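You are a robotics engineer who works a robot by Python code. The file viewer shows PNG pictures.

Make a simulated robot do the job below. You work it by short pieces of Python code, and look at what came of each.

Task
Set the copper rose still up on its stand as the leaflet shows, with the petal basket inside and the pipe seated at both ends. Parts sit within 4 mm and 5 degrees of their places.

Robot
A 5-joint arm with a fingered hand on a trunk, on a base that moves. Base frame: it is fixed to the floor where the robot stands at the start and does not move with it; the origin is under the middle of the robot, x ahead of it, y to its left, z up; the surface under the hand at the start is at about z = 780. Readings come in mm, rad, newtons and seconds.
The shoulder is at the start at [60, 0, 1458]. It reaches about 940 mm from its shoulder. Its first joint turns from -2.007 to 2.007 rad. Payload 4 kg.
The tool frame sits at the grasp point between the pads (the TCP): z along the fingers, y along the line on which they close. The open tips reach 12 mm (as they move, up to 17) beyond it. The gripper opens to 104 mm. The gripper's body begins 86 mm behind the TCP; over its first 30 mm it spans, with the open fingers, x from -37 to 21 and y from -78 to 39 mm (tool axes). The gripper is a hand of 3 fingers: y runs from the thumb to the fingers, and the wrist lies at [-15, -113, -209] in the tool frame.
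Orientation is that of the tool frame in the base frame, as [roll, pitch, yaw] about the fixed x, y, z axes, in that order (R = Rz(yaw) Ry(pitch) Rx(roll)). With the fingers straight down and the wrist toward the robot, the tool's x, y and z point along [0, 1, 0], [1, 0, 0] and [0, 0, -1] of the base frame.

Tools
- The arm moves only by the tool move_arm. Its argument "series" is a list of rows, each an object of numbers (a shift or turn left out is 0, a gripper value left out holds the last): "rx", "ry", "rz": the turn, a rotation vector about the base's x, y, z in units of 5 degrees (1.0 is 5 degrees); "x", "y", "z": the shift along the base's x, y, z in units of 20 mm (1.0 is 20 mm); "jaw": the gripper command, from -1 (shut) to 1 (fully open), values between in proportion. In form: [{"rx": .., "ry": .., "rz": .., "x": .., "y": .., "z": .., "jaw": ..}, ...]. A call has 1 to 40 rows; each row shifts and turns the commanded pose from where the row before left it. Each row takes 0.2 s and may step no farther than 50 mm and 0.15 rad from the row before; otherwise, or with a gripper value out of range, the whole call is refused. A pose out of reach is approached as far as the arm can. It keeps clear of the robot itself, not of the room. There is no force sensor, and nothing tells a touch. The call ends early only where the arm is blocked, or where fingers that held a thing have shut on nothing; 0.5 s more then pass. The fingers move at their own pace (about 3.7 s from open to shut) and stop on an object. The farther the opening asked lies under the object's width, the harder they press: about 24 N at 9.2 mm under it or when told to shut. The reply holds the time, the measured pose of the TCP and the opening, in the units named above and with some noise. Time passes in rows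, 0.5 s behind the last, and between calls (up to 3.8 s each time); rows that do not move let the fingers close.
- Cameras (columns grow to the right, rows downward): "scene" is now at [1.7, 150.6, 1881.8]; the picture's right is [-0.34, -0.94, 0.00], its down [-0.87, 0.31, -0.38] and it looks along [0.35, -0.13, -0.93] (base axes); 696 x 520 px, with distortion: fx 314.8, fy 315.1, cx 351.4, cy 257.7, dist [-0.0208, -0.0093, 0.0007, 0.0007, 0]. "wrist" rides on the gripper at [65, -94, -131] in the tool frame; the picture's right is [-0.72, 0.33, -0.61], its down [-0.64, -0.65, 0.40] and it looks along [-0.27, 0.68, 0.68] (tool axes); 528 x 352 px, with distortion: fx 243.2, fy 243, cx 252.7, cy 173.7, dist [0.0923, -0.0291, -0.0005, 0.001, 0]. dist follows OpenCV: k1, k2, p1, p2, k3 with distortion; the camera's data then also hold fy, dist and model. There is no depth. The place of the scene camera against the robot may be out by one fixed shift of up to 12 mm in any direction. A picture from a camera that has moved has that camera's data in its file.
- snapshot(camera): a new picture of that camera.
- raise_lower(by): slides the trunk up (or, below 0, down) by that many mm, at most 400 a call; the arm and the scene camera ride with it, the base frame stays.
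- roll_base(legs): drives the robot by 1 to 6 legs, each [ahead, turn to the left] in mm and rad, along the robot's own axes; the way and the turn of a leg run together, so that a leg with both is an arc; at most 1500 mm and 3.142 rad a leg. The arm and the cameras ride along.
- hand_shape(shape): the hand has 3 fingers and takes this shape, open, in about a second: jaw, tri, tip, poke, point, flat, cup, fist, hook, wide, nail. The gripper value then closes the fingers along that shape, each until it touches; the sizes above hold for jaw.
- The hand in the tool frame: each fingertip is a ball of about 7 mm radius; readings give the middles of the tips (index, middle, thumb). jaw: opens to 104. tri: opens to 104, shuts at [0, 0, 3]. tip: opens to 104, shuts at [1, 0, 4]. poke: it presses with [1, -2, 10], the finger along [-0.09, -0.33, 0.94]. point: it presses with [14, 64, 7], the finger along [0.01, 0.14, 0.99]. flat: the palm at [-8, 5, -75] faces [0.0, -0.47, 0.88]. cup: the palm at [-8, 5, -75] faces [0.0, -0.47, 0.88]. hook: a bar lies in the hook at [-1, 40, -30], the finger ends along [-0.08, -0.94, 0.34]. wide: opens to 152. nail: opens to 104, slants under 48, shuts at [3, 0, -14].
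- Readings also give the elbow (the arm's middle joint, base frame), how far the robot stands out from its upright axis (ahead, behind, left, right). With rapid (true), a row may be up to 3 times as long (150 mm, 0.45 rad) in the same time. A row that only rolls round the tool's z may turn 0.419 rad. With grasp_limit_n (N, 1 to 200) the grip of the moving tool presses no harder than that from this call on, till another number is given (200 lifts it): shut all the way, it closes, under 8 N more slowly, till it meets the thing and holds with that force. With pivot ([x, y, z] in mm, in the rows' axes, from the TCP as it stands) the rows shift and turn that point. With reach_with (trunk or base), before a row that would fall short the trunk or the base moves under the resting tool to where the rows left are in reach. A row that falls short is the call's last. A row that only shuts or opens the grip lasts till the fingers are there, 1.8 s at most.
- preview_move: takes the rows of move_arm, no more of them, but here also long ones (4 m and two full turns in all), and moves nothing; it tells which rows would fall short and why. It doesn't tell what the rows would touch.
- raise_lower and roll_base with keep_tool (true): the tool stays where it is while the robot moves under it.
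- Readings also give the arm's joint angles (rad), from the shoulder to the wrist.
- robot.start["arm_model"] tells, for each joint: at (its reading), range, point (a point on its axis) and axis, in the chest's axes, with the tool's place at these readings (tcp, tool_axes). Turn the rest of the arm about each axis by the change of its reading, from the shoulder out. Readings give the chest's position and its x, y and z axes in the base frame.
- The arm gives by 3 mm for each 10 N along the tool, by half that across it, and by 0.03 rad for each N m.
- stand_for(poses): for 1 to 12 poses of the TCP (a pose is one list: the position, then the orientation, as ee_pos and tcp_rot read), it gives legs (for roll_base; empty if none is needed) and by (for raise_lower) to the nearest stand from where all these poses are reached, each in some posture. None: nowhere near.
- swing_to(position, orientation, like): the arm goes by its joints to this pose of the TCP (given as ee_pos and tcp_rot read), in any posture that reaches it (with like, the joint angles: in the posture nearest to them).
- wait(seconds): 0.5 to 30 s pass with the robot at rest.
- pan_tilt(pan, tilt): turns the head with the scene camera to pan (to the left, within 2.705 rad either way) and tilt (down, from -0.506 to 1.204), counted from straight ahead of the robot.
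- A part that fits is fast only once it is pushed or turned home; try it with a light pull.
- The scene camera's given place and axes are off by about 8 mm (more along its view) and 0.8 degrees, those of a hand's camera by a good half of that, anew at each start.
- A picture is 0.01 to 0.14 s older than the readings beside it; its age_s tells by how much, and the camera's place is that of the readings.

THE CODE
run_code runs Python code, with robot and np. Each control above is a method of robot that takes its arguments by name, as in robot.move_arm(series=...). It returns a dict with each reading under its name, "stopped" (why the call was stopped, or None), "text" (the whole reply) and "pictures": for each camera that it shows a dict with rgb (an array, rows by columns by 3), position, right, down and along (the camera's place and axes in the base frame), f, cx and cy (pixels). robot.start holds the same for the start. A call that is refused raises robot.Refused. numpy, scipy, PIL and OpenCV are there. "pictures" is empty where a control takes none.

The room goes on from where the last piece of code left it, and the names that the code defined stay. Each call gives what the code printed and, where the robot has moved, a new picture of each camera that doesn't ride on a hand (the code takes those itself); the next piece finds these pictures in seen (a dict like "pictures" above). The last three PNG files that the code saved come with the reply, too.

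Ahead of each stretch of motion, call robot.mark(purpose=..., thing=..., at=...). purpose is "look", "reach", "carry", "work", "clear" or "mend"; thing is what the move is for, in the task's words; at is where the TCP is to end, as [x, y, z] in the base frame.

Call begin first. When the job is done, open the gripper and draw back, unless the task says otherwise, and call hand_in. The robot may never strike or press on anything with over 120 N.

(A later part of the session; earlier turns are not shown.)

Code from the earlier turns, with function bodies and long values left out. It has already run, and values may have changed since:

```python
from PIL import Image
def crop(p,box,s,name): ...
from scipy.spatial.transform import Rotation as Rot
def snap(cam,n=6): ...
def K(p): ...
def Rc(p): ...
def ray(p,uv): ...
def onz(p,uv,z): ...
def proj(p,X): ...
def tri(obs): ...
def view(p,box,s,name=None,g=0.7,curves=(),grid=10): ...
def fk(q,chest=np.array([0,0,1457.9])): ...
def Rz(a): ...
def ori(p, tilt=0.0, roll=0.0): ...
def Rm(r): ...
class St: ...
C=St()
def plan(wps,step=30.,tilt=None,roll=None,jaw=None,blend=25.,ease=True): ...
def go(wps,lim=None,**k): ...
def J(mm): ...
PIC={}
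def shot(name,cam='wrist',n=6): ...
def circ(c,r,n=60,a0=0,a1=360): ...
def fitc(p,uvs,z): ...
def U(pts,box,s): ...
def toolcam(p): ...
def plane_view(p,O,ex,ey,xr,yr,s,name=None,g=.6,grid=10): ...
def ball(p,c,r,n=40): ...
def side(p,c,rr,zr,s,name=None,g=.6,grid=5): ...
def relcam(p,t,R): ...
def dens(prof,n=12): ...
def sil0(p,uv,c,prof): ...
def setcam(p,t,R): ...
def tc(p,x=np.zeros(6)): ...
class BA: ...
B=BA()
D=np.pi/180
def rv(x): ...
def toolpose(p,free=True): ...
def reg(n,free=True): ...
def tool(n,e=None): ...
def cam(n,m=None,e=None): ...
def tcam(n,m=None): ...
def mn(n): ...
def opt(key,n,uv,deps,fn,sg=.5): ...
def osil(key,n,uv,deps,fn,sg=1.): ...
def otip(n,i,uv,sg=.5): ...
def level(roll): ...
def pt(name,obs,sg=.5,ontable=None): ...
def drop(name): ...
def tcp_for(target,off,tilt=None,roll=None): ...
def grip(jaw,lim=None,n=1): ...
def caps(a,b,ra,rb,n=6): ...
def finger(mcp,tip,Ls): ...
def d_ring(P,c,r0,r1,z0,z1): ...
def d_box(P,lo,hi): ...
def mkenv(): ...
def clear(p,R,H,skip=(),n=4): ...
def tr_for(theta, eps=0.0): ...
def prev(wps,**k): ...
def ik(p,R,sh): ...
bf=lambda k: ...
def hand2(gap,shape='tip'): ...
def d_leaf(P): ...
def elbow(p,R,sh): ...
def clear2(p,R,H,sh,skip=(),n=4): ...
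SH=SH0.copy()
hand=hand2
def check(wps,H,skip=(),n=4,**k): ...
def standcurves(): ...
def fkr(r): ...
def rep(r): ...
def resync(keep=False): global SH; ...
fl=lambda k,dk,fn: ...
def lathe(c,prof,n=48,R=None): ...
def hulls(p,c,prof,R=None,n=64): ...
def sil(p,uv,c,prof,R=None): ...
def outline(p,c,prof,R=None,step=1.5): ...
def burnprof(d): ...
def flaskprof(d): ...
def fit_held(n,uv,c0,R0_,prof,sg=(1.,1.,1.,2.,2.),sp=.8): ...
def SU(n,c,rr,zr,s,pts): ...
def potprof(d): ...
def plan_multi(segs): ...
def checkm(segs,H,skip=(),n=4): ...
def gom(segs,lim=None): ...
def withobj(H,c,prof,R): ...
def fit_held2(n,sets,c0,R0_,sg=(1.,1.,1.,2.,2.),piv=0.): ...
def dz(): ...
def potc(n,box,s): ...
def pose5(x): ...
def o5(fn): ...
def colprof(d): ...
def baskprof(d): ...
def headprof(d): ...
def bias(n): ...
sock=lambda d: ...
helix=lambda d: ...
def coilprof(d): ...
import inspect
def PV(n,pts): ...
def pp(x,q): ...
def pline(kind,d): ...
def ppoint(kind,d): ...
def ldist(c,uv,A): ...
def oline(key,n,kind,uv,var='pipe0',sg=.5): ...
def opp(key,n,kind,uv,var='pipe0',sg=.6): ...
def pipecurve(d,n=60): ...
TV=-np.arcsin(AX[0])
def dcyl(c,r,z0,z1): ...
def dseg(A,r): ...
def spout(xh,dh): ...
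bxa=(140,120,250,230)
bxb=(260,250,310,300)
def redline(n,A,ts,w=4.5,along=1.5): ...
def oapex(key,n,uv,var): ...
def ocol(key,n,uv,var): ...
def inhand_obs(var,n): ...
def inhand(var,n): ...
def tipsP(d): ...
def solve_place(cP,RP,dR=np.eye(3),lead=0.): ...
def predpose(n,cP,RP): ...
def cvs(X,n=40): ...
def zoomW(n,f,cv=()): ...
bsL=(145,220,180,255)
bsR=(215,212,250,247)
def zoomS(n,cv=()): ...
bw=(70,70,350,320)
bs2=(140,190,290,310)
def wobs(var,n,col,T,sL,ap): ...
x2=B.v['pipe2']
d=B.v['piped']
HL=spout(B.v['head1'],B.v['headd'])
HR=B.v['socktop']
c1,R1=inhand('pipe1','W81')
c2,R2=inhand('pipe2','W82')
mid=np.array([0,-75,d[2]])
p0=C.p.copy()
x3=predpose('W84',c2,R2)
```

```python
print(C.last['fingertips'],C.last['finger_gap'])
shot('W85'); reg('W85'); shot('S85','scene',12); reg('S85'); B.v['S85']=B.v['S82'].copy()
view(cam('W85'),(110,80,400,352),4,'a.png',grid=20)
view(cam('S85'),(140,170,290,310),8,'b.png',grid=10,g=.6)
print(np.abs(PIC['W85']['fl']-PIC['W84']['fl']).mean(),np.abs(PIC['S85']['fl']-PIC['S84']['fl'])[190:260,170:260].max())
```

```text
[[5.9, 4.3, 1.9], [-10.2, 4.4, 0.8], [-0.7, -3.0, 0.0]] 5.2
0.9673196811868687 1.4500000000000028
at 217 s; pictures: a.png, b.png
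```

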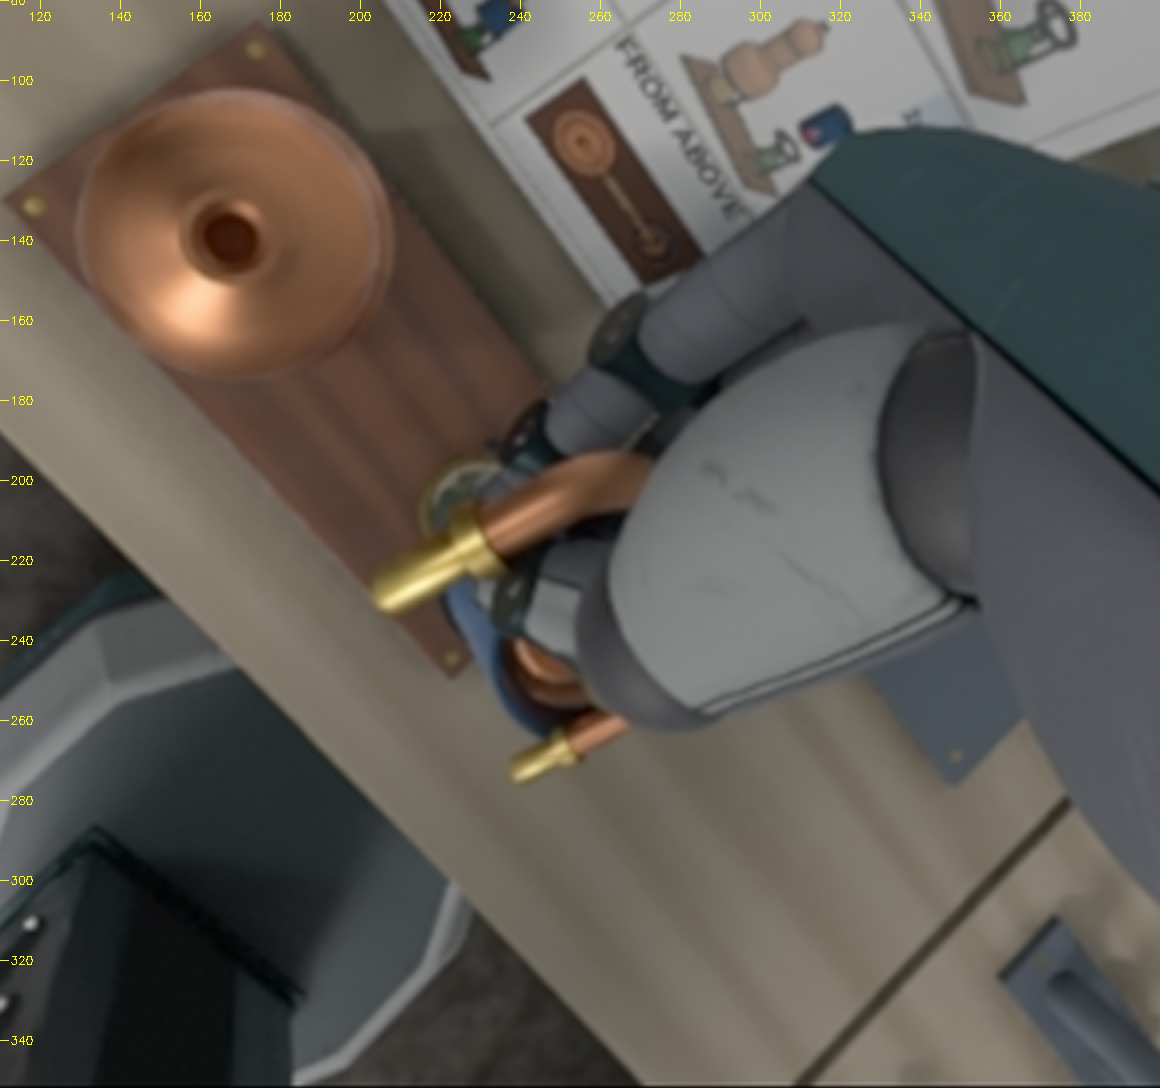

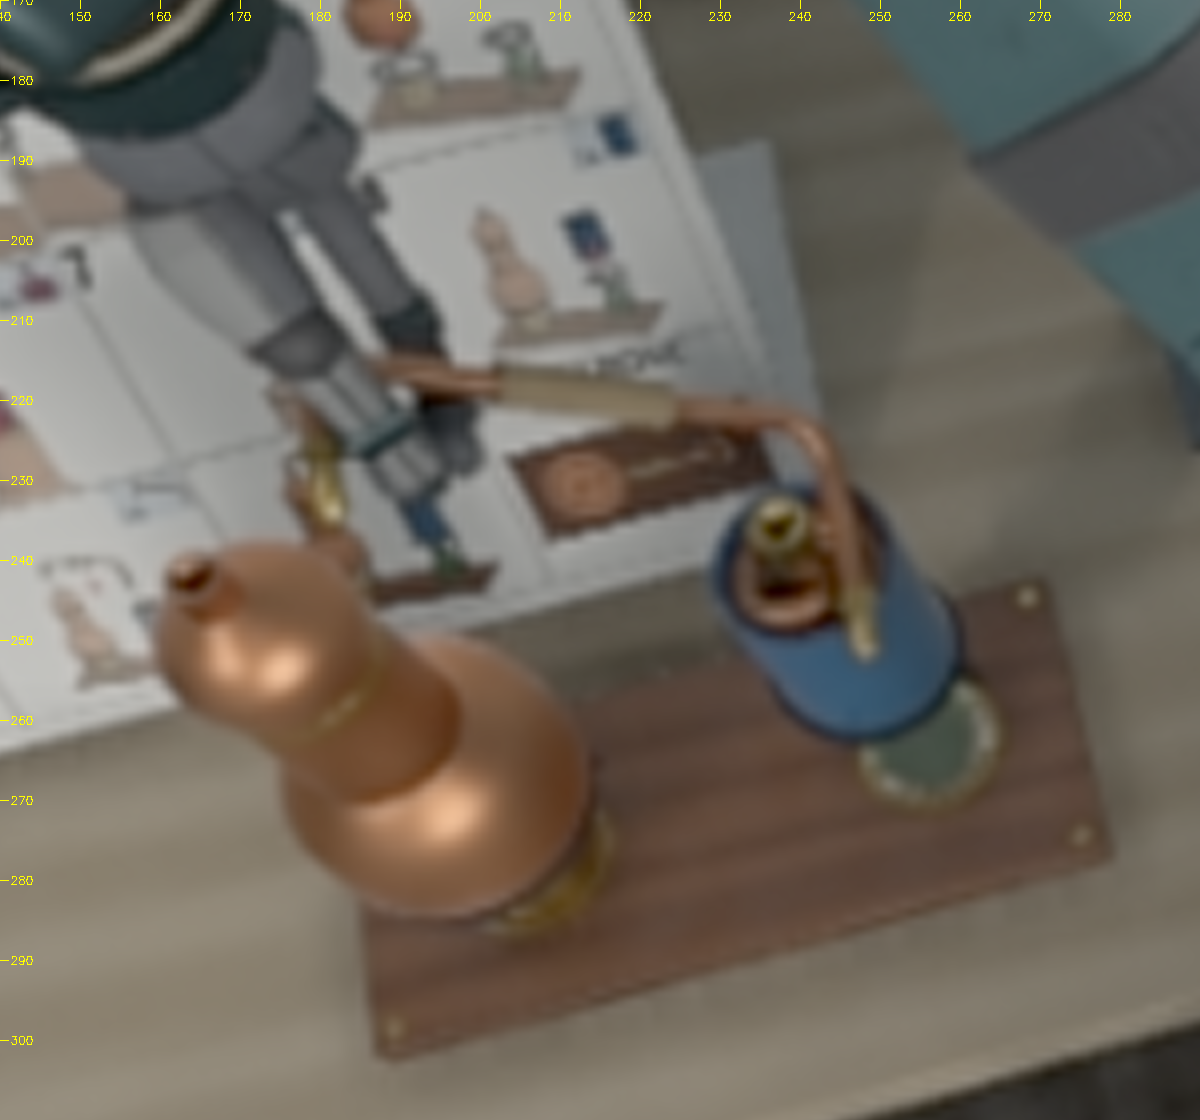

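```python
bw5=(110,80,400,352); bs5=(140,170,290,310)
for k,q in dict(sA=(256,49),sB=(34,206),sC=(452,658),ps2=(956,755)).items(): pt(k,dict(W85=U([q],bw5,4)[0]),.3)
for k,q in dict(sD=(1028,596),sC=(1081,835),sB=(394,1028)).items(): pt(k,dict(S85=U([q],bs5,8)[0]),.25)
B.var('pipe3',np.array([420,135,1070,20,50,0.])); B.var('tl',np.array([15.])); 
def otip(var,n,w,uv,sg=.5): opt(var+'tip'+w,n,uv,[var,'piped','tl'],lambda x,d,t:pp(x,[0,0,-t[0]] if w=='L' else [0,-d[0],-d[1]-t[0]]),sg)
u=lambda q:U([q],bw5,4)[0]
otip('pipe3','W85','L',u((383,596))); otip('pipe3','W85','R',u((516,770))); opp('pipe3','W85','cL',u((478,543)),'pipe3'); opp('pipe3','W85','cR',u((563,747)),'pipe3'); oline('pipe3','W85','L',u((530,511)),'pipe3'); oline('pipe3','W85','R',u((610,724)),'pipe3')
u=lambda q:U([q],bs5,8)[0]
otip('pipe3','S85','L',u((331,517))); otip('pipe3','S85','R',u((866,652))); opp('pipe3','S85','cR',u((857,600)),'pipe3'); opp('pipe3','S85','sL',u((498,385)),'pipe3'); opp('pipe3','S85','sR',u((677,406)),'pipe3')
oline('pipe3','S85','T',U([(420,374),(470,381),(740,413)],bs5,8),'pipe3',.3); oline('pipe3','S85','R',u((843,520)),'pipe3',.3)
B.solve(); x3=B.v['pipe3']; d=B.v['piped']; TL=B.v['tl'][0]; print(x3.round(1),d.round(2),TL); print(rv(x3[3:]).round(3))
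def pipepath(d,TL,rb=11,step=2.):
    zl=d[2]+75*d[3]; zr=d[2]-75*d[3]
    K=np.array([[0,0,-TL],[0,0,zl],[0,-d[0],zr],[0,-d[0],-d[1]-TL]]); pts=[K[0]]
    for i,l in ((1,15),(2,15)):
        s=K[i]+(K[i-1]-K[i])/np.linalg.norm(K[i-1]-K[i])*l; e=K[i]+(K[i+1]-K[i])/np.linalg.norm(K[i+1]-K[i])*l
        pts+=[(1-t)**2*s+2*t*(1-t)*K[i]+t*t*e for t in np.linspace(0,1,12)]
    pts=np.array(pts+[K[3]]); L=np.r_[0,np.cumsum(np.linalg.norm(np.diff(pts,axis=0),axis=1))]; s=np.linspace(0,L[-1],int(L[-1]/step)+1)
    return np.array([np.interp(s,L,pts[:,k]) for k in range(3)]).T
PP=pipepath(d,TL); cog=PP.mean(0); tp,tR=tool('W85')
KP=dict(tipL=[0,0,-TL],cL=[0,0,0],bendL=[0,-3.7,d[2]+75*d[3]-4.3],sL=ppoint('sL',d),sR=ppoint('sR',d),bendR=[0,-146.3,d[2]-75*d[3]-3.2],cR=[0,-150,-d[1]],tipR=[0,-150,-d[1]-TL],cog=cog)
for k,q in KP.items(): P=pp(x3,q); print(k,P.round(1),(tR.T@(P-tp)).round(1),'r from bucket axis',np.hypot(*(P[:2]-[417.7,50.3])).round(1))
print(tp,cog)
view(cam('W85'),bw5,4,'a.png',grid=20,curves=[pp(x3,PP)]); view(cam('S85'),bs5,8,'b.png',grid=10,g=.6,curves=[pp(x3,PP),circ(np.array([417.7,50.3,950]),29.8),np.vstack([circ(HL,8.2)[::3],circ(HR,8.2)[::3]])])
```

```text
[ 417.   141.9 1071.9   28.7   63.3   33.2] [150.1   54.88  14.6    0.16  24.57] 17.02952933416812
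[[ 0.332 -0.183  0.926]
 [ 0.658  0.748 -0.088]
 [-0.676  0.638  0.368]]
tipL [ 401.3  143.4 1065.7] [ 19.8 -21.3  -1.1] r from bucket axis 94.6
cL [ 417.   141.9 1071.9] [ 15.5 -13.3 -15.5] r from bucket axis 91.6
bendL [ 438.5  137.2 1077.8] [  7.1  -1.1 -32.8] r from bucket axis 89.4
sL [ 443.5  102.6 1046.6] [-27.   18.5  -7.3] r from bucket axis 58.3
sR [ 445.1   66.5 1012.3] [-61.9  37.2  22.8] r from bucket axis 31.8
bendR [443.1  32.6 978.3] [-94.2  53.3  54.6] r from bucket axis 31.0
cR [393.7  34.5 956. ] [-83.4  29.6 102.3] r from bucket axis 28.7
tipR [378.   36.  949.7] [-79.2  21.7 116.7] r from bucket axis 42.2
cog [ 430.9   78.9 1017.4] [-47.5  24.5  26.1] r from bucket axis 31.5
[ 420.2842162   126.19544097 1051.90954   ] [  0.         -84.41666736  -1.74660801]
at 217 s; pictures: a.png, b.png
```

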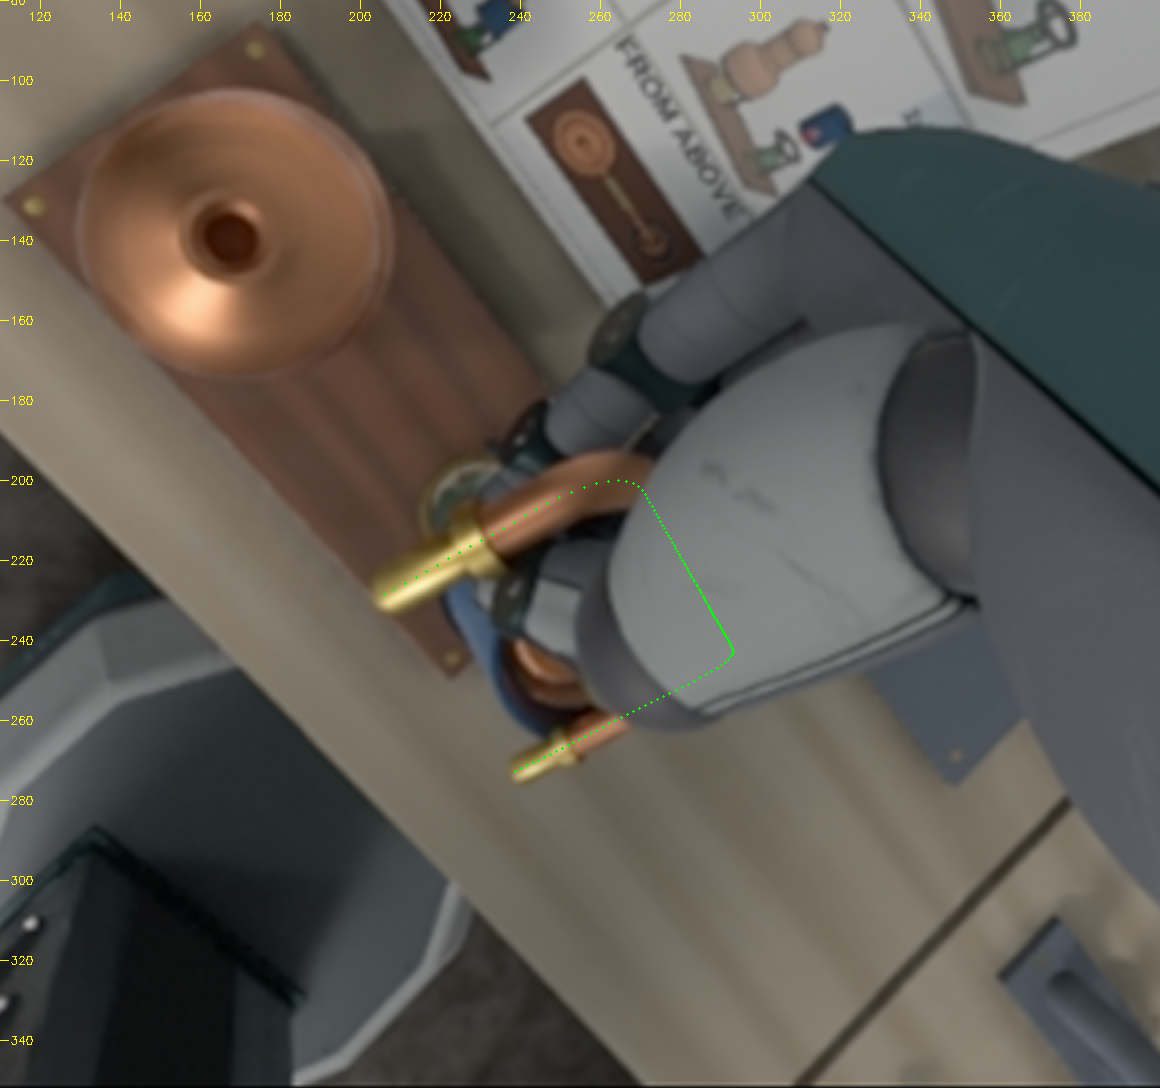

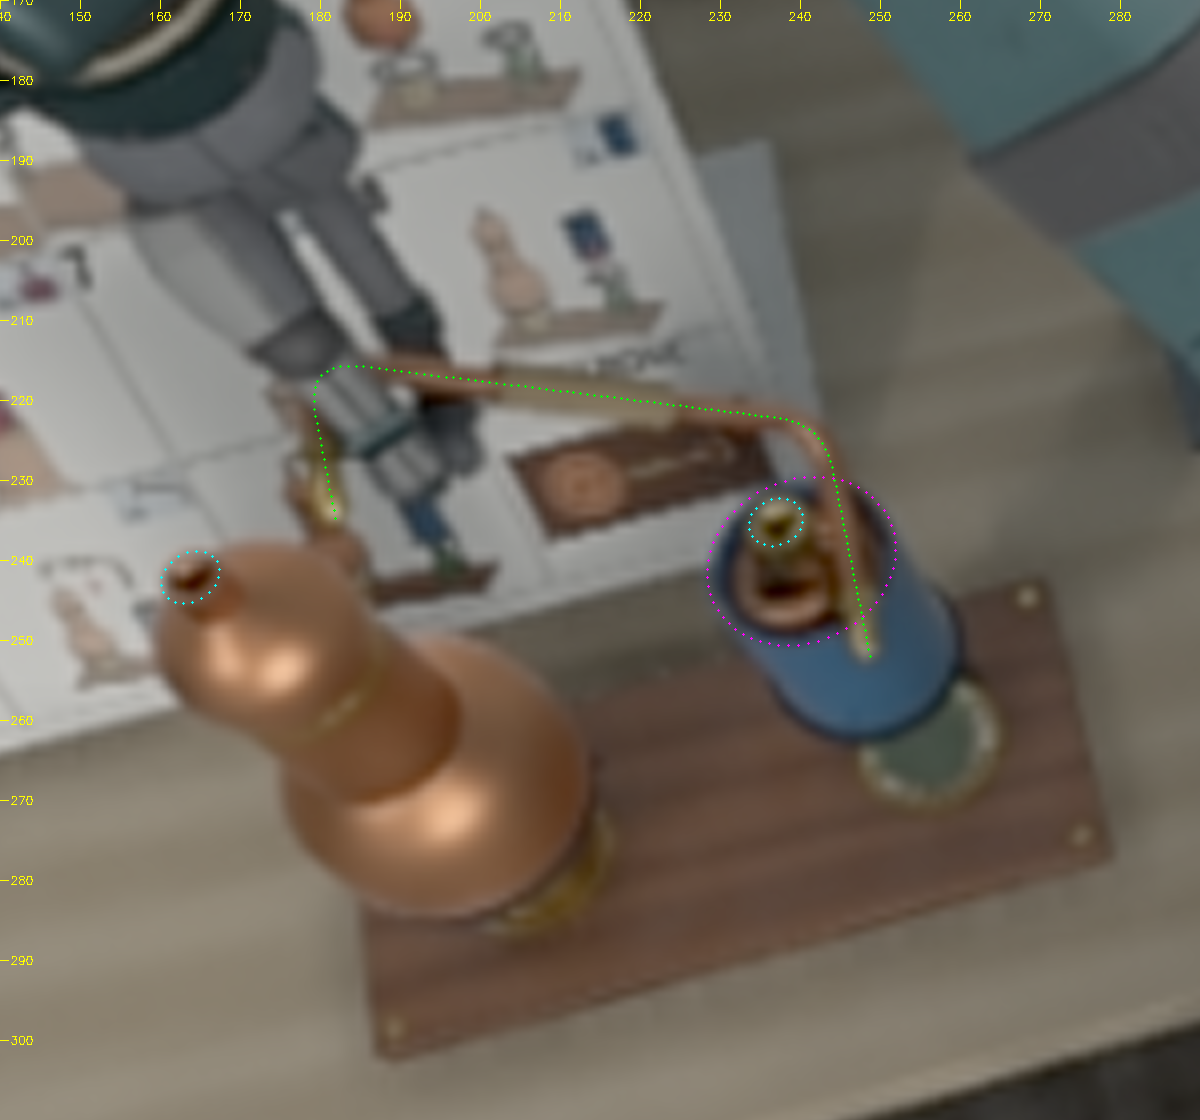

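```python
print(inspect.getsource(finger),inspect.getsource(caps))
Hc=hand(0,'jaw')
for k in ('thumb','index','middle'): print(k,Hc[k].round(0).tolist())
cv=[tp+Hc[k][:,:3]@tR.T for k in ('thumb','index','middle','thenar')]+[pp(x3,PP)]
view(cam('W85'),(190,110,380,290),6,'a.png',grid=20,curves=cv,g=.5); view(cam('S85'),(150,170,230,250),13,'b.png',grid=10,g=.5,curves=cv)
print(tR.T@(cam('S85')['position']-tp))
print([(n,(PIC[n]['cmd'][1].T@(cam(n)['position']-PIC[n]['cmd'][0])).round(),PIC[n]['rd']['finger_gap'],PIC[n]['rd']['shape']) for n in PIC if n[0]=='S' and n in B.v and 'rd' in PIC[n]])
```

```text
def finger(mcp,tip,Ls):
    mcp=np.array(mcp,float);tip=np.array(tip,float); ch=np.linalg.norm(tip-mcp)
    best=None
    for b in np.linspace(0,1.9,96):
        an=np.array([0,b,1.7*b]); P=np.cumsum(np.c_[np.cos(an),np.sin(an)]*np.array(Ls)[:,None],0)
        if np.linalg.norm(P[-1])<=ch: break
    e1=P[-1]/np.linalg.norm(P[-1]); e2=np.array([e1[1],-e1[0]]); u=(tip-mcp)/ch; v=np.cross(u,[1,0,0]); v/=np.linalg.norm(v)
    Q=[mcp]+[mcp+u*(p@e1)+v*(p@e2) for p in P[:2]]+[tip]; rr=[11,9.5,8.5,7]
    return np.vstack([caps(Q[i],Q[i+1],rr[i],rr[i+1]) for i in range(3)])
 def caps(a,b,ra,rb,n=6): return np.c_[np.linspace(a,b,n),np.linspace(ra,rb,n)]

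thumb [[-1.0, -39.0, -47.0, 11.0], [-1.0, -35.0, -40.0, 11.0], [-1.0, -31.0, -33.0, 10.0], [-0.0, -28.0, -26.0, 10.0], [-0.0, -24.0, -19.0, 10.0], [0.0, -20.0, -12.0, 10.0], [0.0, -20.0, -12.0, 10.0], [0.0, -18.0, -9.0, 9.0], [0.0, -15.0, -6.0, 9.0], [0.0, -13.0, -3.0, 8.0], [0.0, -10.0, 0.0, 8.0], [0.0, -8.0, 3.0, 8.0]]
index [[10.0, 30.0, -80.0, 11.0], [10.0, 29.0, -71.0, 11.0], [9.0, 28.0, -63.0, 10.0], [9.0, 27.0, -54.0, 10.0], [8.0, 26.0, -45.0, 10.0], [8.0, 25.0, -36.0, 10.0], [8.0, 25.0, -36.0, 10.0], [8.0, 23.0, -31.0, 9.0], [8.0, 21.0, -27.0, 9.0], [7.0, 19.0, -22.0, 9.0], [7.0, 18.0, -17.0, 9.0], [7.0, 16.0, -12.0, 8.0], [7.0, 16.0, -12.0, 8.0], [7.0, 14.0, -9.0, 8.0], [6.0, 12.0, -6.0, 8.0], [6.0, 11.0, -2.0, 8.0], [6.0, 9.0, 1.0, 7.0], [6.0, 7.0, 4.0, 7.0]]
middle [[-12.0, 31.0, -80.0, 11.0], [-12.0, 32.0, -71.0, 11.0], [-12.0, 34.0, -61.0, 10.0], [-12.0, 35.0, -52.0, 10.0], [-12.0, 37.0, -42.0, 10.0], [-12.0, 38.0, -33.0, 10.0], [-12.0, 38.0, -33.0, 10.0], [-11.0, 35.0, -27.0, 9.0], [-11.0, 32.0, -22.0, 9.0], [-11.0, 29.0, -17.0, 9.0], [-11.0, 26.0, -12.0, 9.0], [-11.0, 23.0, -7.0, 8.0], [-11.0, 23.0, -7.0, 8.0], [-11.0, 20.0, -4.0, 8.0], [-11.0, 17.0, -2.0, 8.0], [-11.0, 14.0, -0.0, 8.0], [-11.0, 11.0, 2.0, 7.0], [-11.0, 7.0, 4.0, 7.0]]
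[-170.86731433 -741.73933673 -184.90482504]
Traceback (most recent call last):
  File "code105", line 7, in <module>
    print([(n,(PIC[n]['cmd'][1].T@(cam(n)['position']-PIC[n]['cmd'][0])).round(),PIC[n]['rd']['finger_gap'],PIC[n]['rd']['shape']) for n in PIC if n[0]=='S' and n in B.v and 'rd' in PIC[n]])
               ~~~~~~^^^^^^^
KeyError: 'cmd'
at 217 s; pictures: a.png, b.png
```

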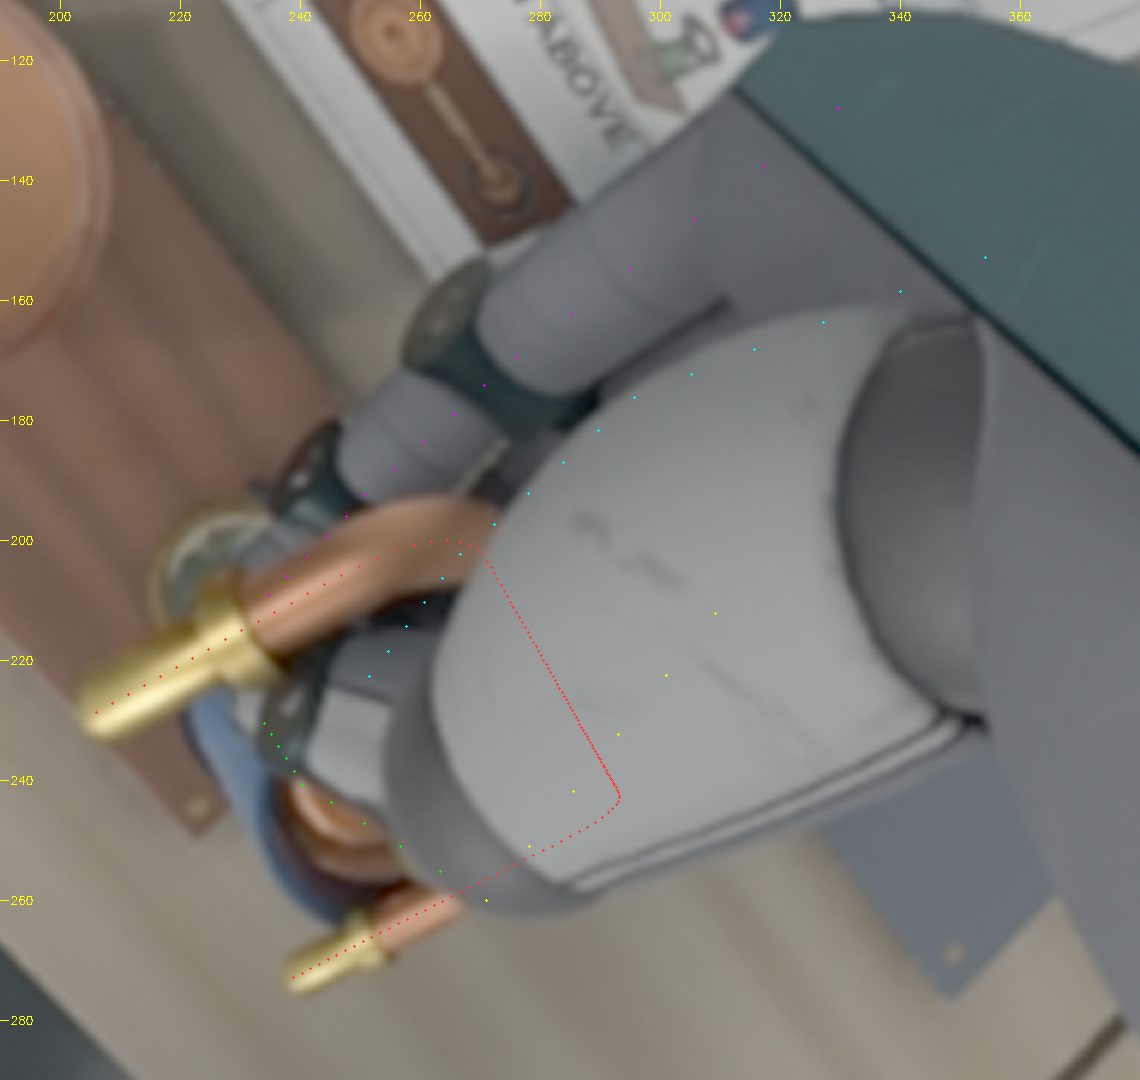

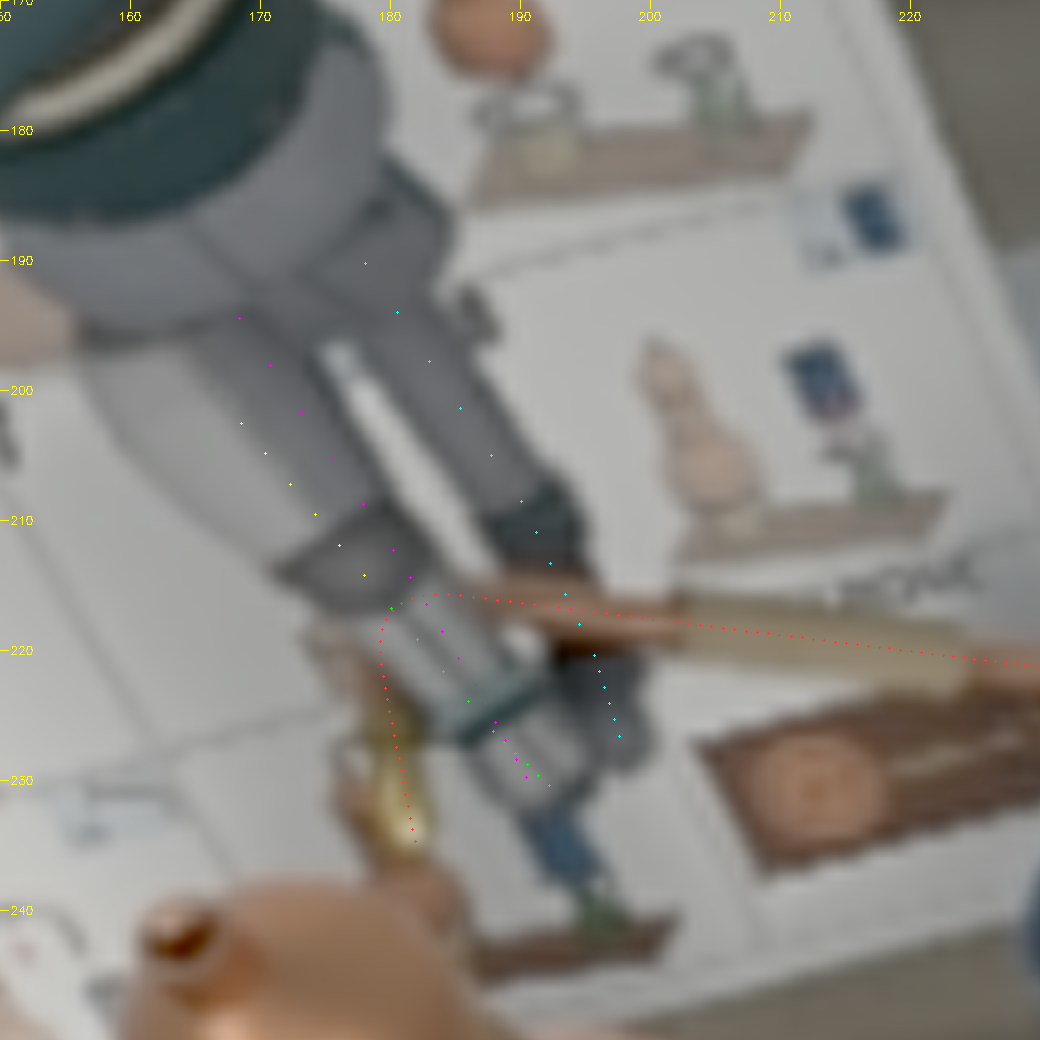

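```python
import time
def pipesegs():
    zl=d[2]+75*d[3]; zr=d[2]-75*d[3]; t=lambda y:[0,y,d[2]+(y+75)*d[3]]
    N=np.array([[0,0,-TL+3.5],[0,0,zl-15],KP['bendL'],t(-15),t(-135),KP['bendR'],[0,-150,zr-15],[0,-150,-d[1]-TL+3.5]],float)
    S=[(N[i],N[i+1],3.5) for i in range(7)]+[(t(-56),t(-94),6.4),([0,0,-.1],[0,0,.1],5.6),([0,-150,-d[1]-.1],[0,-150,-d[1]+.1],5.6)]
    return [np.array([s[k] for s in S],float) for k in range(3)]
def handsegs(gap,rng=None):
    h=gap/2+7.3; S=[]
    for F in (finger((10,30,-80),(6,h,2),(44,26,18)),finger((-12,31,-80),(-10.5,h,1),(46,28,18))):
        S+=[(F[6*i,:3],F[6*i+5,:3],F[6*i+3,3]) for i in range(3)]
    ip=np.array([0,np.interp(h,[4,8,16,32],[-16,-20,-27,-38]),-13]); S+=[(np.array([-1,-36,-47.]),ip,10),(ip,np.array([-.7,-h,.5]),8),(np.array([5.5,-25,-73]),np.array([-1,-36,-50.]),15)]
    return [np.array([s[k] for s in S],float) for k in range(3)]
def envsegs():
    a=np.linspace(0,2*np.pi,13); c=np.array([417.7,50.3,0]); rim=c+np.c_[28*np.cos(a),28*np.sin(a),a*0+948.2]; a=a[::2]; hx=c+np.c_[18*np.cos(a),18*np.sin(a),a*0+942]
    S=[(rim[i],rim[i+1],1.8) for i in range(12)]+[(hx[i],hx[i+1],7) for i in range(6)]+[(c+[0,0,940],c+[0,0,969],8.2),(c+[0,0,880],c+[0,0,921],29)]
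    return [np.array([s[k] for s in S],float) for k in range(3)]
def cr(a,b): return np.stack([a[...,1]*b[...,2]-a[...,2]*b[...,1],a[...,2]*b[...,0]-a[...,0]*b[...,2],a[...,0]*b[...,1]-a[...,1]*b[...,0]],-1)
dot=lambda a,b:(a*b).sum(-1)
class Sim:
    def __init__(s,X,mu,seed=0,jit=1.2,env=True,gap=-5):
        s.N=N=len(mu); s.mu=np.array(mu); rng=np.random.default_rng(seed)
        s.pa,s.pb,s.pr=pipesegs(); s.pa=s.pa-cog; s.pb=s.pb-cog; Q=PP-cog; s.I=((Q**2).sum()*np.eye(3)-Q.T@Q)/len(Q)+6*np.eye(3); s.Ii=np.linalg.inv(s.I)
        s.R=np.tile(rv(X[3:]),(N,1,1)); s.p=np.tile(pp(X,cog),(N,1)); s.v=np.zeros((N,3)); s.w=np.zeros((N,3))
        s.j=np.repeat(rng.normal(0,jit,(N,3,3)),3,1); s.j[:,6:]*=.4; s.setgap(gap); s.E=envsegs() if env else [a[-1:] for a in envsegs()]; s.log=[]
    def setgap(s,g): a,b,s.hr=handsegs(g); s.ha=a+s.j; s.hb=b+s.j*.6; s.ha[:,[1,2,4,5,7]]=s.hb[:,[0,1,3,4,6]]
    def run(s,TP,TR,dt=.002,K=6,it=5,rowt=.2):
        # TP: (rows,N,3), TR: (rows,N,3,3)
        N=s.N; ar=np.arange(N)[:,None]; ns=int(rowt/dt)
        for i in range(len(TP)-1):
            hv=(TP[i+1]-TP[i])/rowt; hw=Rot.from_matrix(TR[i+1]@TR[i].transpose(0,2,1)).as_rotvec()/rowt; dR=Rot.from_rotvec(hw*dt).as_matrix(); hp=TP[i].copy(); hR=TR[i].copy()
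            for _ in range(ns):
                hp=hp+hv*dt; hR=dR@hR; Rt=s.R.transpose(0,2,1); hRt=hR.transpose(0,2,1)
                A=(s.pa@Rt)[:,:,None]; Bq=(s.pb@Rt)[:,:,None]; o=(hp-s.p)[:,None]
                Ca=np.concatenate([o+s.ha@hRt,s.E[0]-s.p[:,None]],1)[:,None]; Cb=np.concatenate([o+s.hb@hRt,s.E[1]-s.p[:,None]],1)[:,None]; rr=np.r_[s.hr,s.E[2]]
                d1=Bq-A; d2=Cb-Ca; r=A-Ca; a=dot(d1,d1); e=dot(d2,d2); f=dot(d2,r); c=dot(d1,r); b=dot(d1,d2)
                u=np.clip((b*f-c*e)/(a*e-b*b+1e-9),0,1); t=np.clip((b*u+f)/e,0,1); u=np.clip((b*t-c)/a,0,1)
                P1=A+u[...,None]*d1; n=P1-Ca-t[...,None]*d2; L=np.sqrt(dot(n,n)); n=n/L[...,None]; g=(L-s.pr[:,None]-rr).reshape(N,-1); P1=(P1-n*s.pr[:,None,None]).reshape(N,-1,3); n=n.reshape(N,-1,3)
                ish=np.tile(np.arange(len(rr))<9,10)
                T=np.concatenate([A[:,:,0],Bq[:,6:8,0]],1); tr=np.r_[s.pr,s.pr[6:8]]; T[...,2]-=tr
                g=np.concatenate([g,T[...,2]+s.p[:,2:]-780.6],1); P1=np.concatenate([P1,T],1); n=np.concatenate([n,np.tile([0,0,1.],(N,12,1))],1); ish=np.r_[ish,np.zeros(12,bool)]
                ix=np.argsort(g,1)[:,:K]; g=g[ar,ix]; P1=P1[ar,ix]; n=n[ar,ix]; h=ish[ix]; vo=h[...,None]*(hv[:,None]+cr(hw[:,None],P1-o)); mu=np.where(h,s.mu[:,None],s.mu[:,None]*.6)
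                s.v[:,2]-=9810*dt; s.w*=1-1.5*dt; Iw=s.R@s.Ii@Rt
                t1=cr(n,np.array([.6,.64,.48])); t1/=np.sqrt(dot(t1,t1))[...,None]; Fm=np.stack([n,t1,cr(n,t1)],2)
                Jm=np.concatenate([Fm,cr(P1[:,:,None],Fm)],-1); MJ=np.concatenate([Fm,Jm[...,3:]@Iw[:,None]],-1); km=dot(Jm,MJ); km[...,1:]=km[...,1:].max(-1,keepdims=True)*1.2
                bb=-dot(Fm,vo[:,:,None]); bb[...,0]+=np.where(g>0,g/dt,np.maximum(.1*g/dt,-15))
                V=np.concatenate([s.v,s.w],1); lam=np.zeros((N,K,3)); Ka=int((g<1.5).sum(1).max())
                for _ in range(it):
                    for k in range(Ka):
                        l=lam[:,k]-((Jm[:,k]@V[...,None])[...,0]+bb[:,k])/km[:,k]*.9; l[:,0]=np.maximum(l[:,0],0); l[:,1:]*=np.minimum(1,mu[:,k]*l[:,0]/(np.hypot(l[:,1],l[:,2])+1e-9))[:,None]
                        V+=((l-lam[:,k])[:,None]@MJ[:,k])[:,0]; lam[:,k]=l
                s.v=V[:,:3].copy(); s.w=V[:,3:].copy(); s.p=s.p+s.v*dt; s.R=Rot.from_rotvec(s.w*dt).as_matrix()@s.R
            s.hp=hp; s.hR=hR; s.log.append((s.p.copy(),s.R.copy(),hp,hR))
    def pt(s,k,tool=False):
        P=s.p+s.R@(np.array(KP[k])-cog); return ((P-s.hp)[:,None]@s.hR)[:,0] if tool else P
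def traj(segs,pre=1,post=4):
    rows,st=plan_multi(segs); st=[(C.p,0,0,C.R)]*(pre+1)+st+[st[-1]]*post; return [q[0]+bS for q in st],[q[3] for q in st]
def batch(trs,rep_):
    n=max(len(t[0]) for t in trs); return [np.repeat(np.array([t[k]+[t[k][-1]]*(n-len(t[k])) for t in trs]).swapaxes(0,1),rep_,1) for k in (0,1)]
bS=tp-C.p; p0=C.p.copy()
arc=[p0+[-2,-25,22],p0+[-8,-55,42],p0+[-10,-70,95]]
ST={'up':[([p0+[0,0,95]],dict(step=6))],
'arc':[(arc,dict(step=8))],
'arc+tilt':[(arc[:2],dict(step=7,tilt=-1.0,ease=False)),(arc[2],dict(step=8,ease=False))],
'arc+yaw':[(arc[:2],dict(step=7,roll=-.1,ease=False)),(arc[2],dict(step=8,ease=False))],
'arc+tilt-':[(arc[:2],dict(step=7,tilt=-.35,roll=0,ease=False)),(arc[2],dict(step=8,ease=False))]}
mus=[.5,.7,.9,1.,1.2,1.5]
t0=time.time(); sim=Sim(x3,mus*len(ST)); sim.run(*batch([traj(s_) for s_ in ST.values()],len(mus))); print(time.time()-t0)
bl=sim.pt('bendL',1); tl=sim.pt('tipL',1); trr=sim.pt('tipR')
for i in range(sim.N): print(list(ST)[i//6],sim.mu[i],'settle',np.linalg.norm(sim.log[0][0][i]-pp(x3,cog)).round(1),'bend',bl[i].round(),'tip',tl[i].round(),'tipR',trr[i].round())
```

```text
6.717420816421509
up 0.5 settle 1.6 bend [-15. -13.   4.] tip [ -1.  14. -22.] tipR [ 490.  156. 1005.]
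up 0.7 settle 2.4 bend [-21.  -5.  -4.] tip [ 14.   7. -19.] tipR [ 450.  194. 1006.]
up 0.9 settle 1.1 bend [-23.  11. -13.] tip [15. -1. -9.] tipR [ 398.  190. 1004.]
up 1.0 settle 2.0 bend [-24.  13. -14.] tip [12. -3. -8.] tipR [ 391.  188. 1006.]
up 1.2 settle 1.0 bend [-21.  -1.  -6.] tip [ 17.   5. -16.] tipR [ 434.  197. 1005.]
up 1.5 settle 0.2 bend [-21.  -1.  -3.] tip [ 16.   7. -16.] tipR [ 443.  197. 1004.]
arc 0.5 settle 1.9 bend [-25.   3.  -8.] tip [ 14.   2. -12.] tipR [ 413.  121. 1003.]
arc 0.7 settle 0.4 bend [-25.  12. -13.] tip [12. -3. -8.] tipR [ 385.  119. 1005.]
arc 0.9 settle 2.0 bend [-23.  11. -13.] tip [15. -1. -9.] tipR [ 392.  122. 1004.]
arc 1.0 settle 1.6 bend [-24.  11. -12.] tip [ 13.  -3. -10.] tipR [ 396.  130. 1009.]
arc 1.2 settle 1.4 bend [-38.  19. -24.] tip [  0.   8. -19.] tipR [ 408.  105. 1006.]
arc 1.5 settle 1.5 bend [-35.  16. -20.] tip [  1.   2. -13.] tipR [ 395.  104. 1005.]
arc+tilt 0.5 settle 1.5 bend [-22.  -2.  -0.] tip [  9.   7. -23.] tipR [453. 102. 998.]
arc+tilt 0.7 settle 0.8 bend [-23.  15. -15.] tip [ 13.  -0. -10.] tipR [394. 115. 998.]
arc+tilt 0.9 settle 2.2 bend [-25.  12. -13.] tip [ 13.   0. -13.] tipR [406. 118. 999.]
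arc+tilt 1.0 settle 1.8 bend [-26.  15. -14.] tip [ 12.   3. -14.] tipR [401. 112. 997.]
arc+tilt 1.2 settle 1.5 bend [-40.  18. -17.] tip [ -3.   5. -15.] tipR [ 412.  102. 1000.]
arc+tilt 1.5 settle 1.4 bend [174. 358.  73.] tip [172. 336. 106.] tipR [496.  12. 786.]
arc+yaw 0.5 settle 1.9 bend [-24.   8. -13.] tip [14. -0. -9.] tipR [ 359.   95. 1003.]
arc+yaw 0.7 settle 1.7 bend [-23.   8. -12.] tip [15. -0. -9.] tipR [ 359.   95. 1002.]
arc+yaw 0.9 settle 1.5 bend [ 79. 372. 159.] tip [ 48. 391. 144.] tipR [546.  83. 786.]
arc+yaw 1.0 settle 1.1 bend [ 93. 324. 199.] tip [ 82. 295. 224.] tipR [527.  67. 786.]
arc+yaw 1.2 settle 2.1 bend [ 66. 344. 183.] tip [ 45. 370. 162.] tipR [578.  78. 786.]
arc+yaw 1.5 settle 0.6 bend [ 15. 247. 235.] tip [ 32. 217. 255.] tipR [370.  52. 968.]
arc+tilt- 0.5 settle 0.8 bend [-23.  10. -13.] tip [ 14.  -3. -10.] tipR [ 363.   92. 1004.]
arc+tilt- 0.7 settle 2.2 bend [-20.   4. -10.] tip [ 19.   0. -11.] tipR [ 362.  105. 1006.]
arc+tilt- 0.9 settle 2.5 bend [-26.   8. -13.] tip [ 12.  -3. -10.] tipR [ 368.   91. 1003.]
arc+tilt- 1.0 settle 0.6 bend [-30.   3.  -9.] tip [ 10.   1. -10.] tipR [ 373.   97. 1003.]
arc+tilt- 1.2 settle 1.3 bend [-30.  14. -14.] tip [  6.  -2. -13.] tipR [ 361.   98. 1012.]
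arc+tilt- 1.5 settle 1.2 bend [-25.  17. -16.] tip [  9.  -3. -10.] tipR [ 365.   82. 1004.]
at 217 s; pictures: none, as the robot has not moved
```

```python
_env0=envsegs
def envsegs():
    a,b,r=_env0(); return [np.vstack([[420,200,850],[420,200,992],a]),np.vstack([[420,200,965],[420,200,993],b]),np.r_[24.5,27,r]]
def margin(sim):
    m=[]
    for p,R,hp,hR in sim.log:
        P=p+R@(np.array(KP['tipL'])-cog); Pb=p+R@(np.array(KP['bendL'])-cog); q=((P-hp)[:,None]@hR)[:,0]; m.append(np.where(np.linalg.norm(q,axis=1)>70,-99,q[:,0]))
    return np.array(m)
def mk(dx,dy,dzz,tilt=None,roll=None,step=6):
    e=p0+[dx,dy,dzz]; m=p0+[dx*.45,dy*.45,dzz*.6]
    return [([m,e],dict(step=step,tilt=tilt,roll=roll,ease=False)),(np.r_[e[:2],p0[2]+100],dict(step=step,ease=False))]
mus=[.5,.7,.8,.9,1.,1.,1.1,1.2,1.3,1.5]
def trial(ST,seed=1):
    n=len(mus); t0=time.time(); sim=Sim(x3,mus*len(ST),seed); sim.run(*batch([traj(s_) for s_ in ST.values()],n)); print(time.time()-t0)
    M=margin(sim); vm=np.array([np.linalg.norm(a[0]-b[0],axis=1) for a,b in zip(sim.log[:-1],sim.log[1:])]).max(0)
    for i,k in enumerate(ST): print(k,'min',M.min(0)[i*n:i*n+n].round().astype(int),'end',M[-1][i*n:i*n+n].round().astype(int),'vmax',np.median(vm[i*n:i*n+n]).round())
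    return sim
ST={a:mk(*a) for a in [(0,0,40),(0,-25,40),(0,-45,42),(0,-80,48),(25,-25,35),(25,-55,38),(25,-85,42),(-25,-25,40),(-25,-55,48),(-25,-85,52),(0,-45,42,-.3),(0,-45,42,None,1.1),(0,-45,42,-.3,1.1),(0,-80,48,None,1.1),(0,-80,48,-.3),(-25,-55,48,-.3)]}
sim=trial(ST)
```

```text
35.95950889587402
(0, 0, 40) min [12 20 15 19 16 16 17 15 19 16] end [12 20 15 19 16 16 17 15 19 16] vmax 40.0
(0, -25, 40) min [13 12 14 17 16 16 14 15 17 16] end [13 12 14 17 16 16 14 15 17 16] vmax 27.0
(0, -45, 42) min [ 19  14 -99  17  11   8  11   4   1  12] end [ 21  14 -99  17  11  11  12  12   8  12] vmax 26.0
(0, -80, 48) min [ 19  18  12 -99 -99 -99 -99 -99 -99 -10] end [ 19  18  12 -99 -99 -99 -99 -99 -99 -10] vmax 171.0
(25, -25, 35) min [12 16 16 13 14 17 14 16 15 16] end [12 16 16 13 14 17 14 16 15 16] vmax 40.0
(25, -55, 38) min [ 12  16   7   6   6   5   6  11 -99  17] end [ 12  16  11   8  11  11  11  11 -99  17] vmax 29.0
(25, -85, 42) min [ 12  15  12 -99 -99 -99 -99 -99 -99  12] end [ 12  15  12 -99 -99 -99 -99 -99 -99  13] vmax 127.0
(-25, -25, 40) min [12 18 16 15 18 16 17 17 19 17] end [12 18 16 15 18 16 17 17 19 17] vmax 29.0
(-25, -55, 48) min [ 14  17  12 -99   1 -99  -4  -2   0  -2] end [ 14  17  12 -99   5 -99   0   0   8  -1] vmax 22.0
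(-25, -85, 52) min [ 12  12  16  18   6  12 -99 -99 -99 -99] end [ 12  12  16  18   8  12 -99 -99 -99 -99] vmax 39.0
(0, -45, 42, -0.3) min [15 19 19 20 19 20 19 20 20 11] end [15 19 22 21 19 22 23 22 23 13] vmax 19.0
(0, -45, 42, None, 1.1) min [ 12  16  16  15  16  14  16  12 -99  -5] end [ 13  16  16  15  16  14  16  12 -99   2] vmax 29.0
(0, -45, 42, -0.3, 1.1) min [14 19 20 20 20 20 19 19 20 20] end [14 19 20 22 23 23 23 24 23 24] vmax 22.0
(0, -80, 48, None, 1.1) min [ 13  15  18  19  18  16  18  10 -99 -99] end [ 13  17  18  19  18  16  18  11 -99 -99] vmax 18.0
(0, -80, 48, -0.3) min [ 13  19  14  20 -99   5 -99 -99 -99 -99] end [ 13  21  14  22 -99   7 -99 -99 -99 -99] vmax 87.0
(-25, -55, 48, -0.3) min [13 19 16 20 19 20 12 20 20 19] end [13 19 16 24 23 24 12 23 23 21] vmax 25.0
at 217 s; pictures: none, as the robot has not moved
```

```python
print('lbase',B.v['lbase'],'tcorner',B.v['tcorner'],'back edge',onz(cam('W78'),np.array([[290,5.],[355,105]]),780.6).round())
def laysegs(Hp,azt,roll,ext=8,tilt=None,zend=803):
    tilt=TV if tilt is None else tilt
    u=np.array([np.cos(azt*D),np.sin(azt*D),0]); Hp=np.array([Hp[0],Hp[1],0.])
    carry=[([[520,-20,1150],Hp+[-20,25,1040],Hp+[0,0,945]],dict(step=16,blend=70,tilt=tilt,roll=roll))]
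    th=np.linspace(0,1,8)[1:]*84*D
    arc=[Hp+u*(142+ext*t)*np.sin(t)+[0,0,max(zend,781+150*np.cos(t))] for t in th]
    azH=np.arctan2(*(Hp[:2]-SH)[::-1]); azE=np.arctan2(*(arc[-1][:2]-SH)[::-1])
    return carry,[([Hp+[0,0,932]]+arc,dict(step=12,blend=10,roll=roll+azE-azH))]
mus=[.5,.7,.9,1.,1.,1.1,1.3,1.5]
ST={}
for nm,l in (('A',(0,-35,42,-.35,1.0)),('B',(0,-25,42,-.45,.9)),('C',(0,-30,42,-.3,.6))):
    for roll in (1.7,2.1):
        c_,a_=laysegs((675,-190),67,roll); ST[(nm,roll)]=mk(*l)+c_+a_
n=len(mus); t0=time.time(); sim=Sim(x3,mus*len(ST),3); sim.run(*batch([traj(s_,post=2) for s_ in ST.values()],n)); print(time.time()-t0,len(sim.log))
M=margin(sim)
for i,k in enumerate(ST):
    s_=slice(i*n,i*n+n); print(k,'lift',M[20,s_].round(),'carry',M[55,s_].round(),'end',M[-1,s_].round())
    print('    xp up',sim.R[s_,2,0].round(2),'az legs',np.degrees(np.arctan2(-sim.R[s_,1,2],-sim.R[s_,0,2])).round())
```

```text
lbase [716.82550729  64.25644515 783.795381  ] tcorner [307.41279602 565.60051668 781.26606283] back edge [[ 848.  -61.  781.]
 [ 845. -211.  781.]]
34.74893832206726 84
('A', 1.7) lift [13. 18. 24. 22. 23. 23. 23. 24.] carry [13. 13. 21. 18. 22. 20. 22. 24.] end [-99. -99. -99. -49. -99. -45. -99. -99.]
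    xp up [ 1.  1. -1.  1.  1. -1.  1.  1.] az legs [ 122.   95. -142.   27.   86.  170.   62.  109.]
('A', 2.1) lift [13. 19. 23. 23. 24. 22. 23. 24.] carry [13. 17. 21. 19. 21. 21. 20. 24.] end [-99. -34. -38. -52. -47. -52. -32. -99.]
    xp up [ 1.  1. -1. -1. -1. -1. -1.  1.] az legs [ 99.   6. 160. 163. 161. 166. 160.  67.]
('B', 1.7) lift [19. 21. 23. 23. 21. 21. 22. 22.] carry [18. 20. 21. 21. 18. 19. 19. 21.] end [-99. -99. -99. -53. -53. -99. -43. -99.]
    xp up [ 1.  1. -1.  1. -1. -1. -1.  1.] az legs [  67.   40. -145.   25.  165. -146.  167.   33.]
('B', 2.1) lift [13. 20. 22. 22. 22. 23. 23. 20.] carry [12. 20. 20. 19. 19. 21. 23. 18.] end [-99. -99. -46. -32. -99. -32. -99. -47.]
    xp up [ 1.  1. -1.  1.  1. -1.  1. -1.] az legs [ 61.  33. 167.  -2.  63. 159.  26. 165.]
('C', 1.7) lift [13. 22. 23. 22. 24. 22. 23. 24.] carry [13. 19. 21. 19. 20. 18. 19. 22.] end [-99. -99. -99. -99. -99. -99. -51. -99.]
    xp up [ 1.  1.  1. -1. -1. -1. -1. -1.] az legs [ 117.   55.   48. -178. -155. -159.  173. -168.]
('C', 2.1) lift [14. 21. 22. 22. 22. 23. 23. 23.] carry [13. 19. 18. 19. 18. 20. 19. 19.] end [-56. -54. -99. -23. -54. -35. -56. -50.]
    xp up [-1.  1. -1.  1. -1. -1. -1. -1.] az legs [ 151.   26. -159.   -5.  155.  160.  172.  170.]
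at 217 s; pictures: none, as the robot has not moved
```

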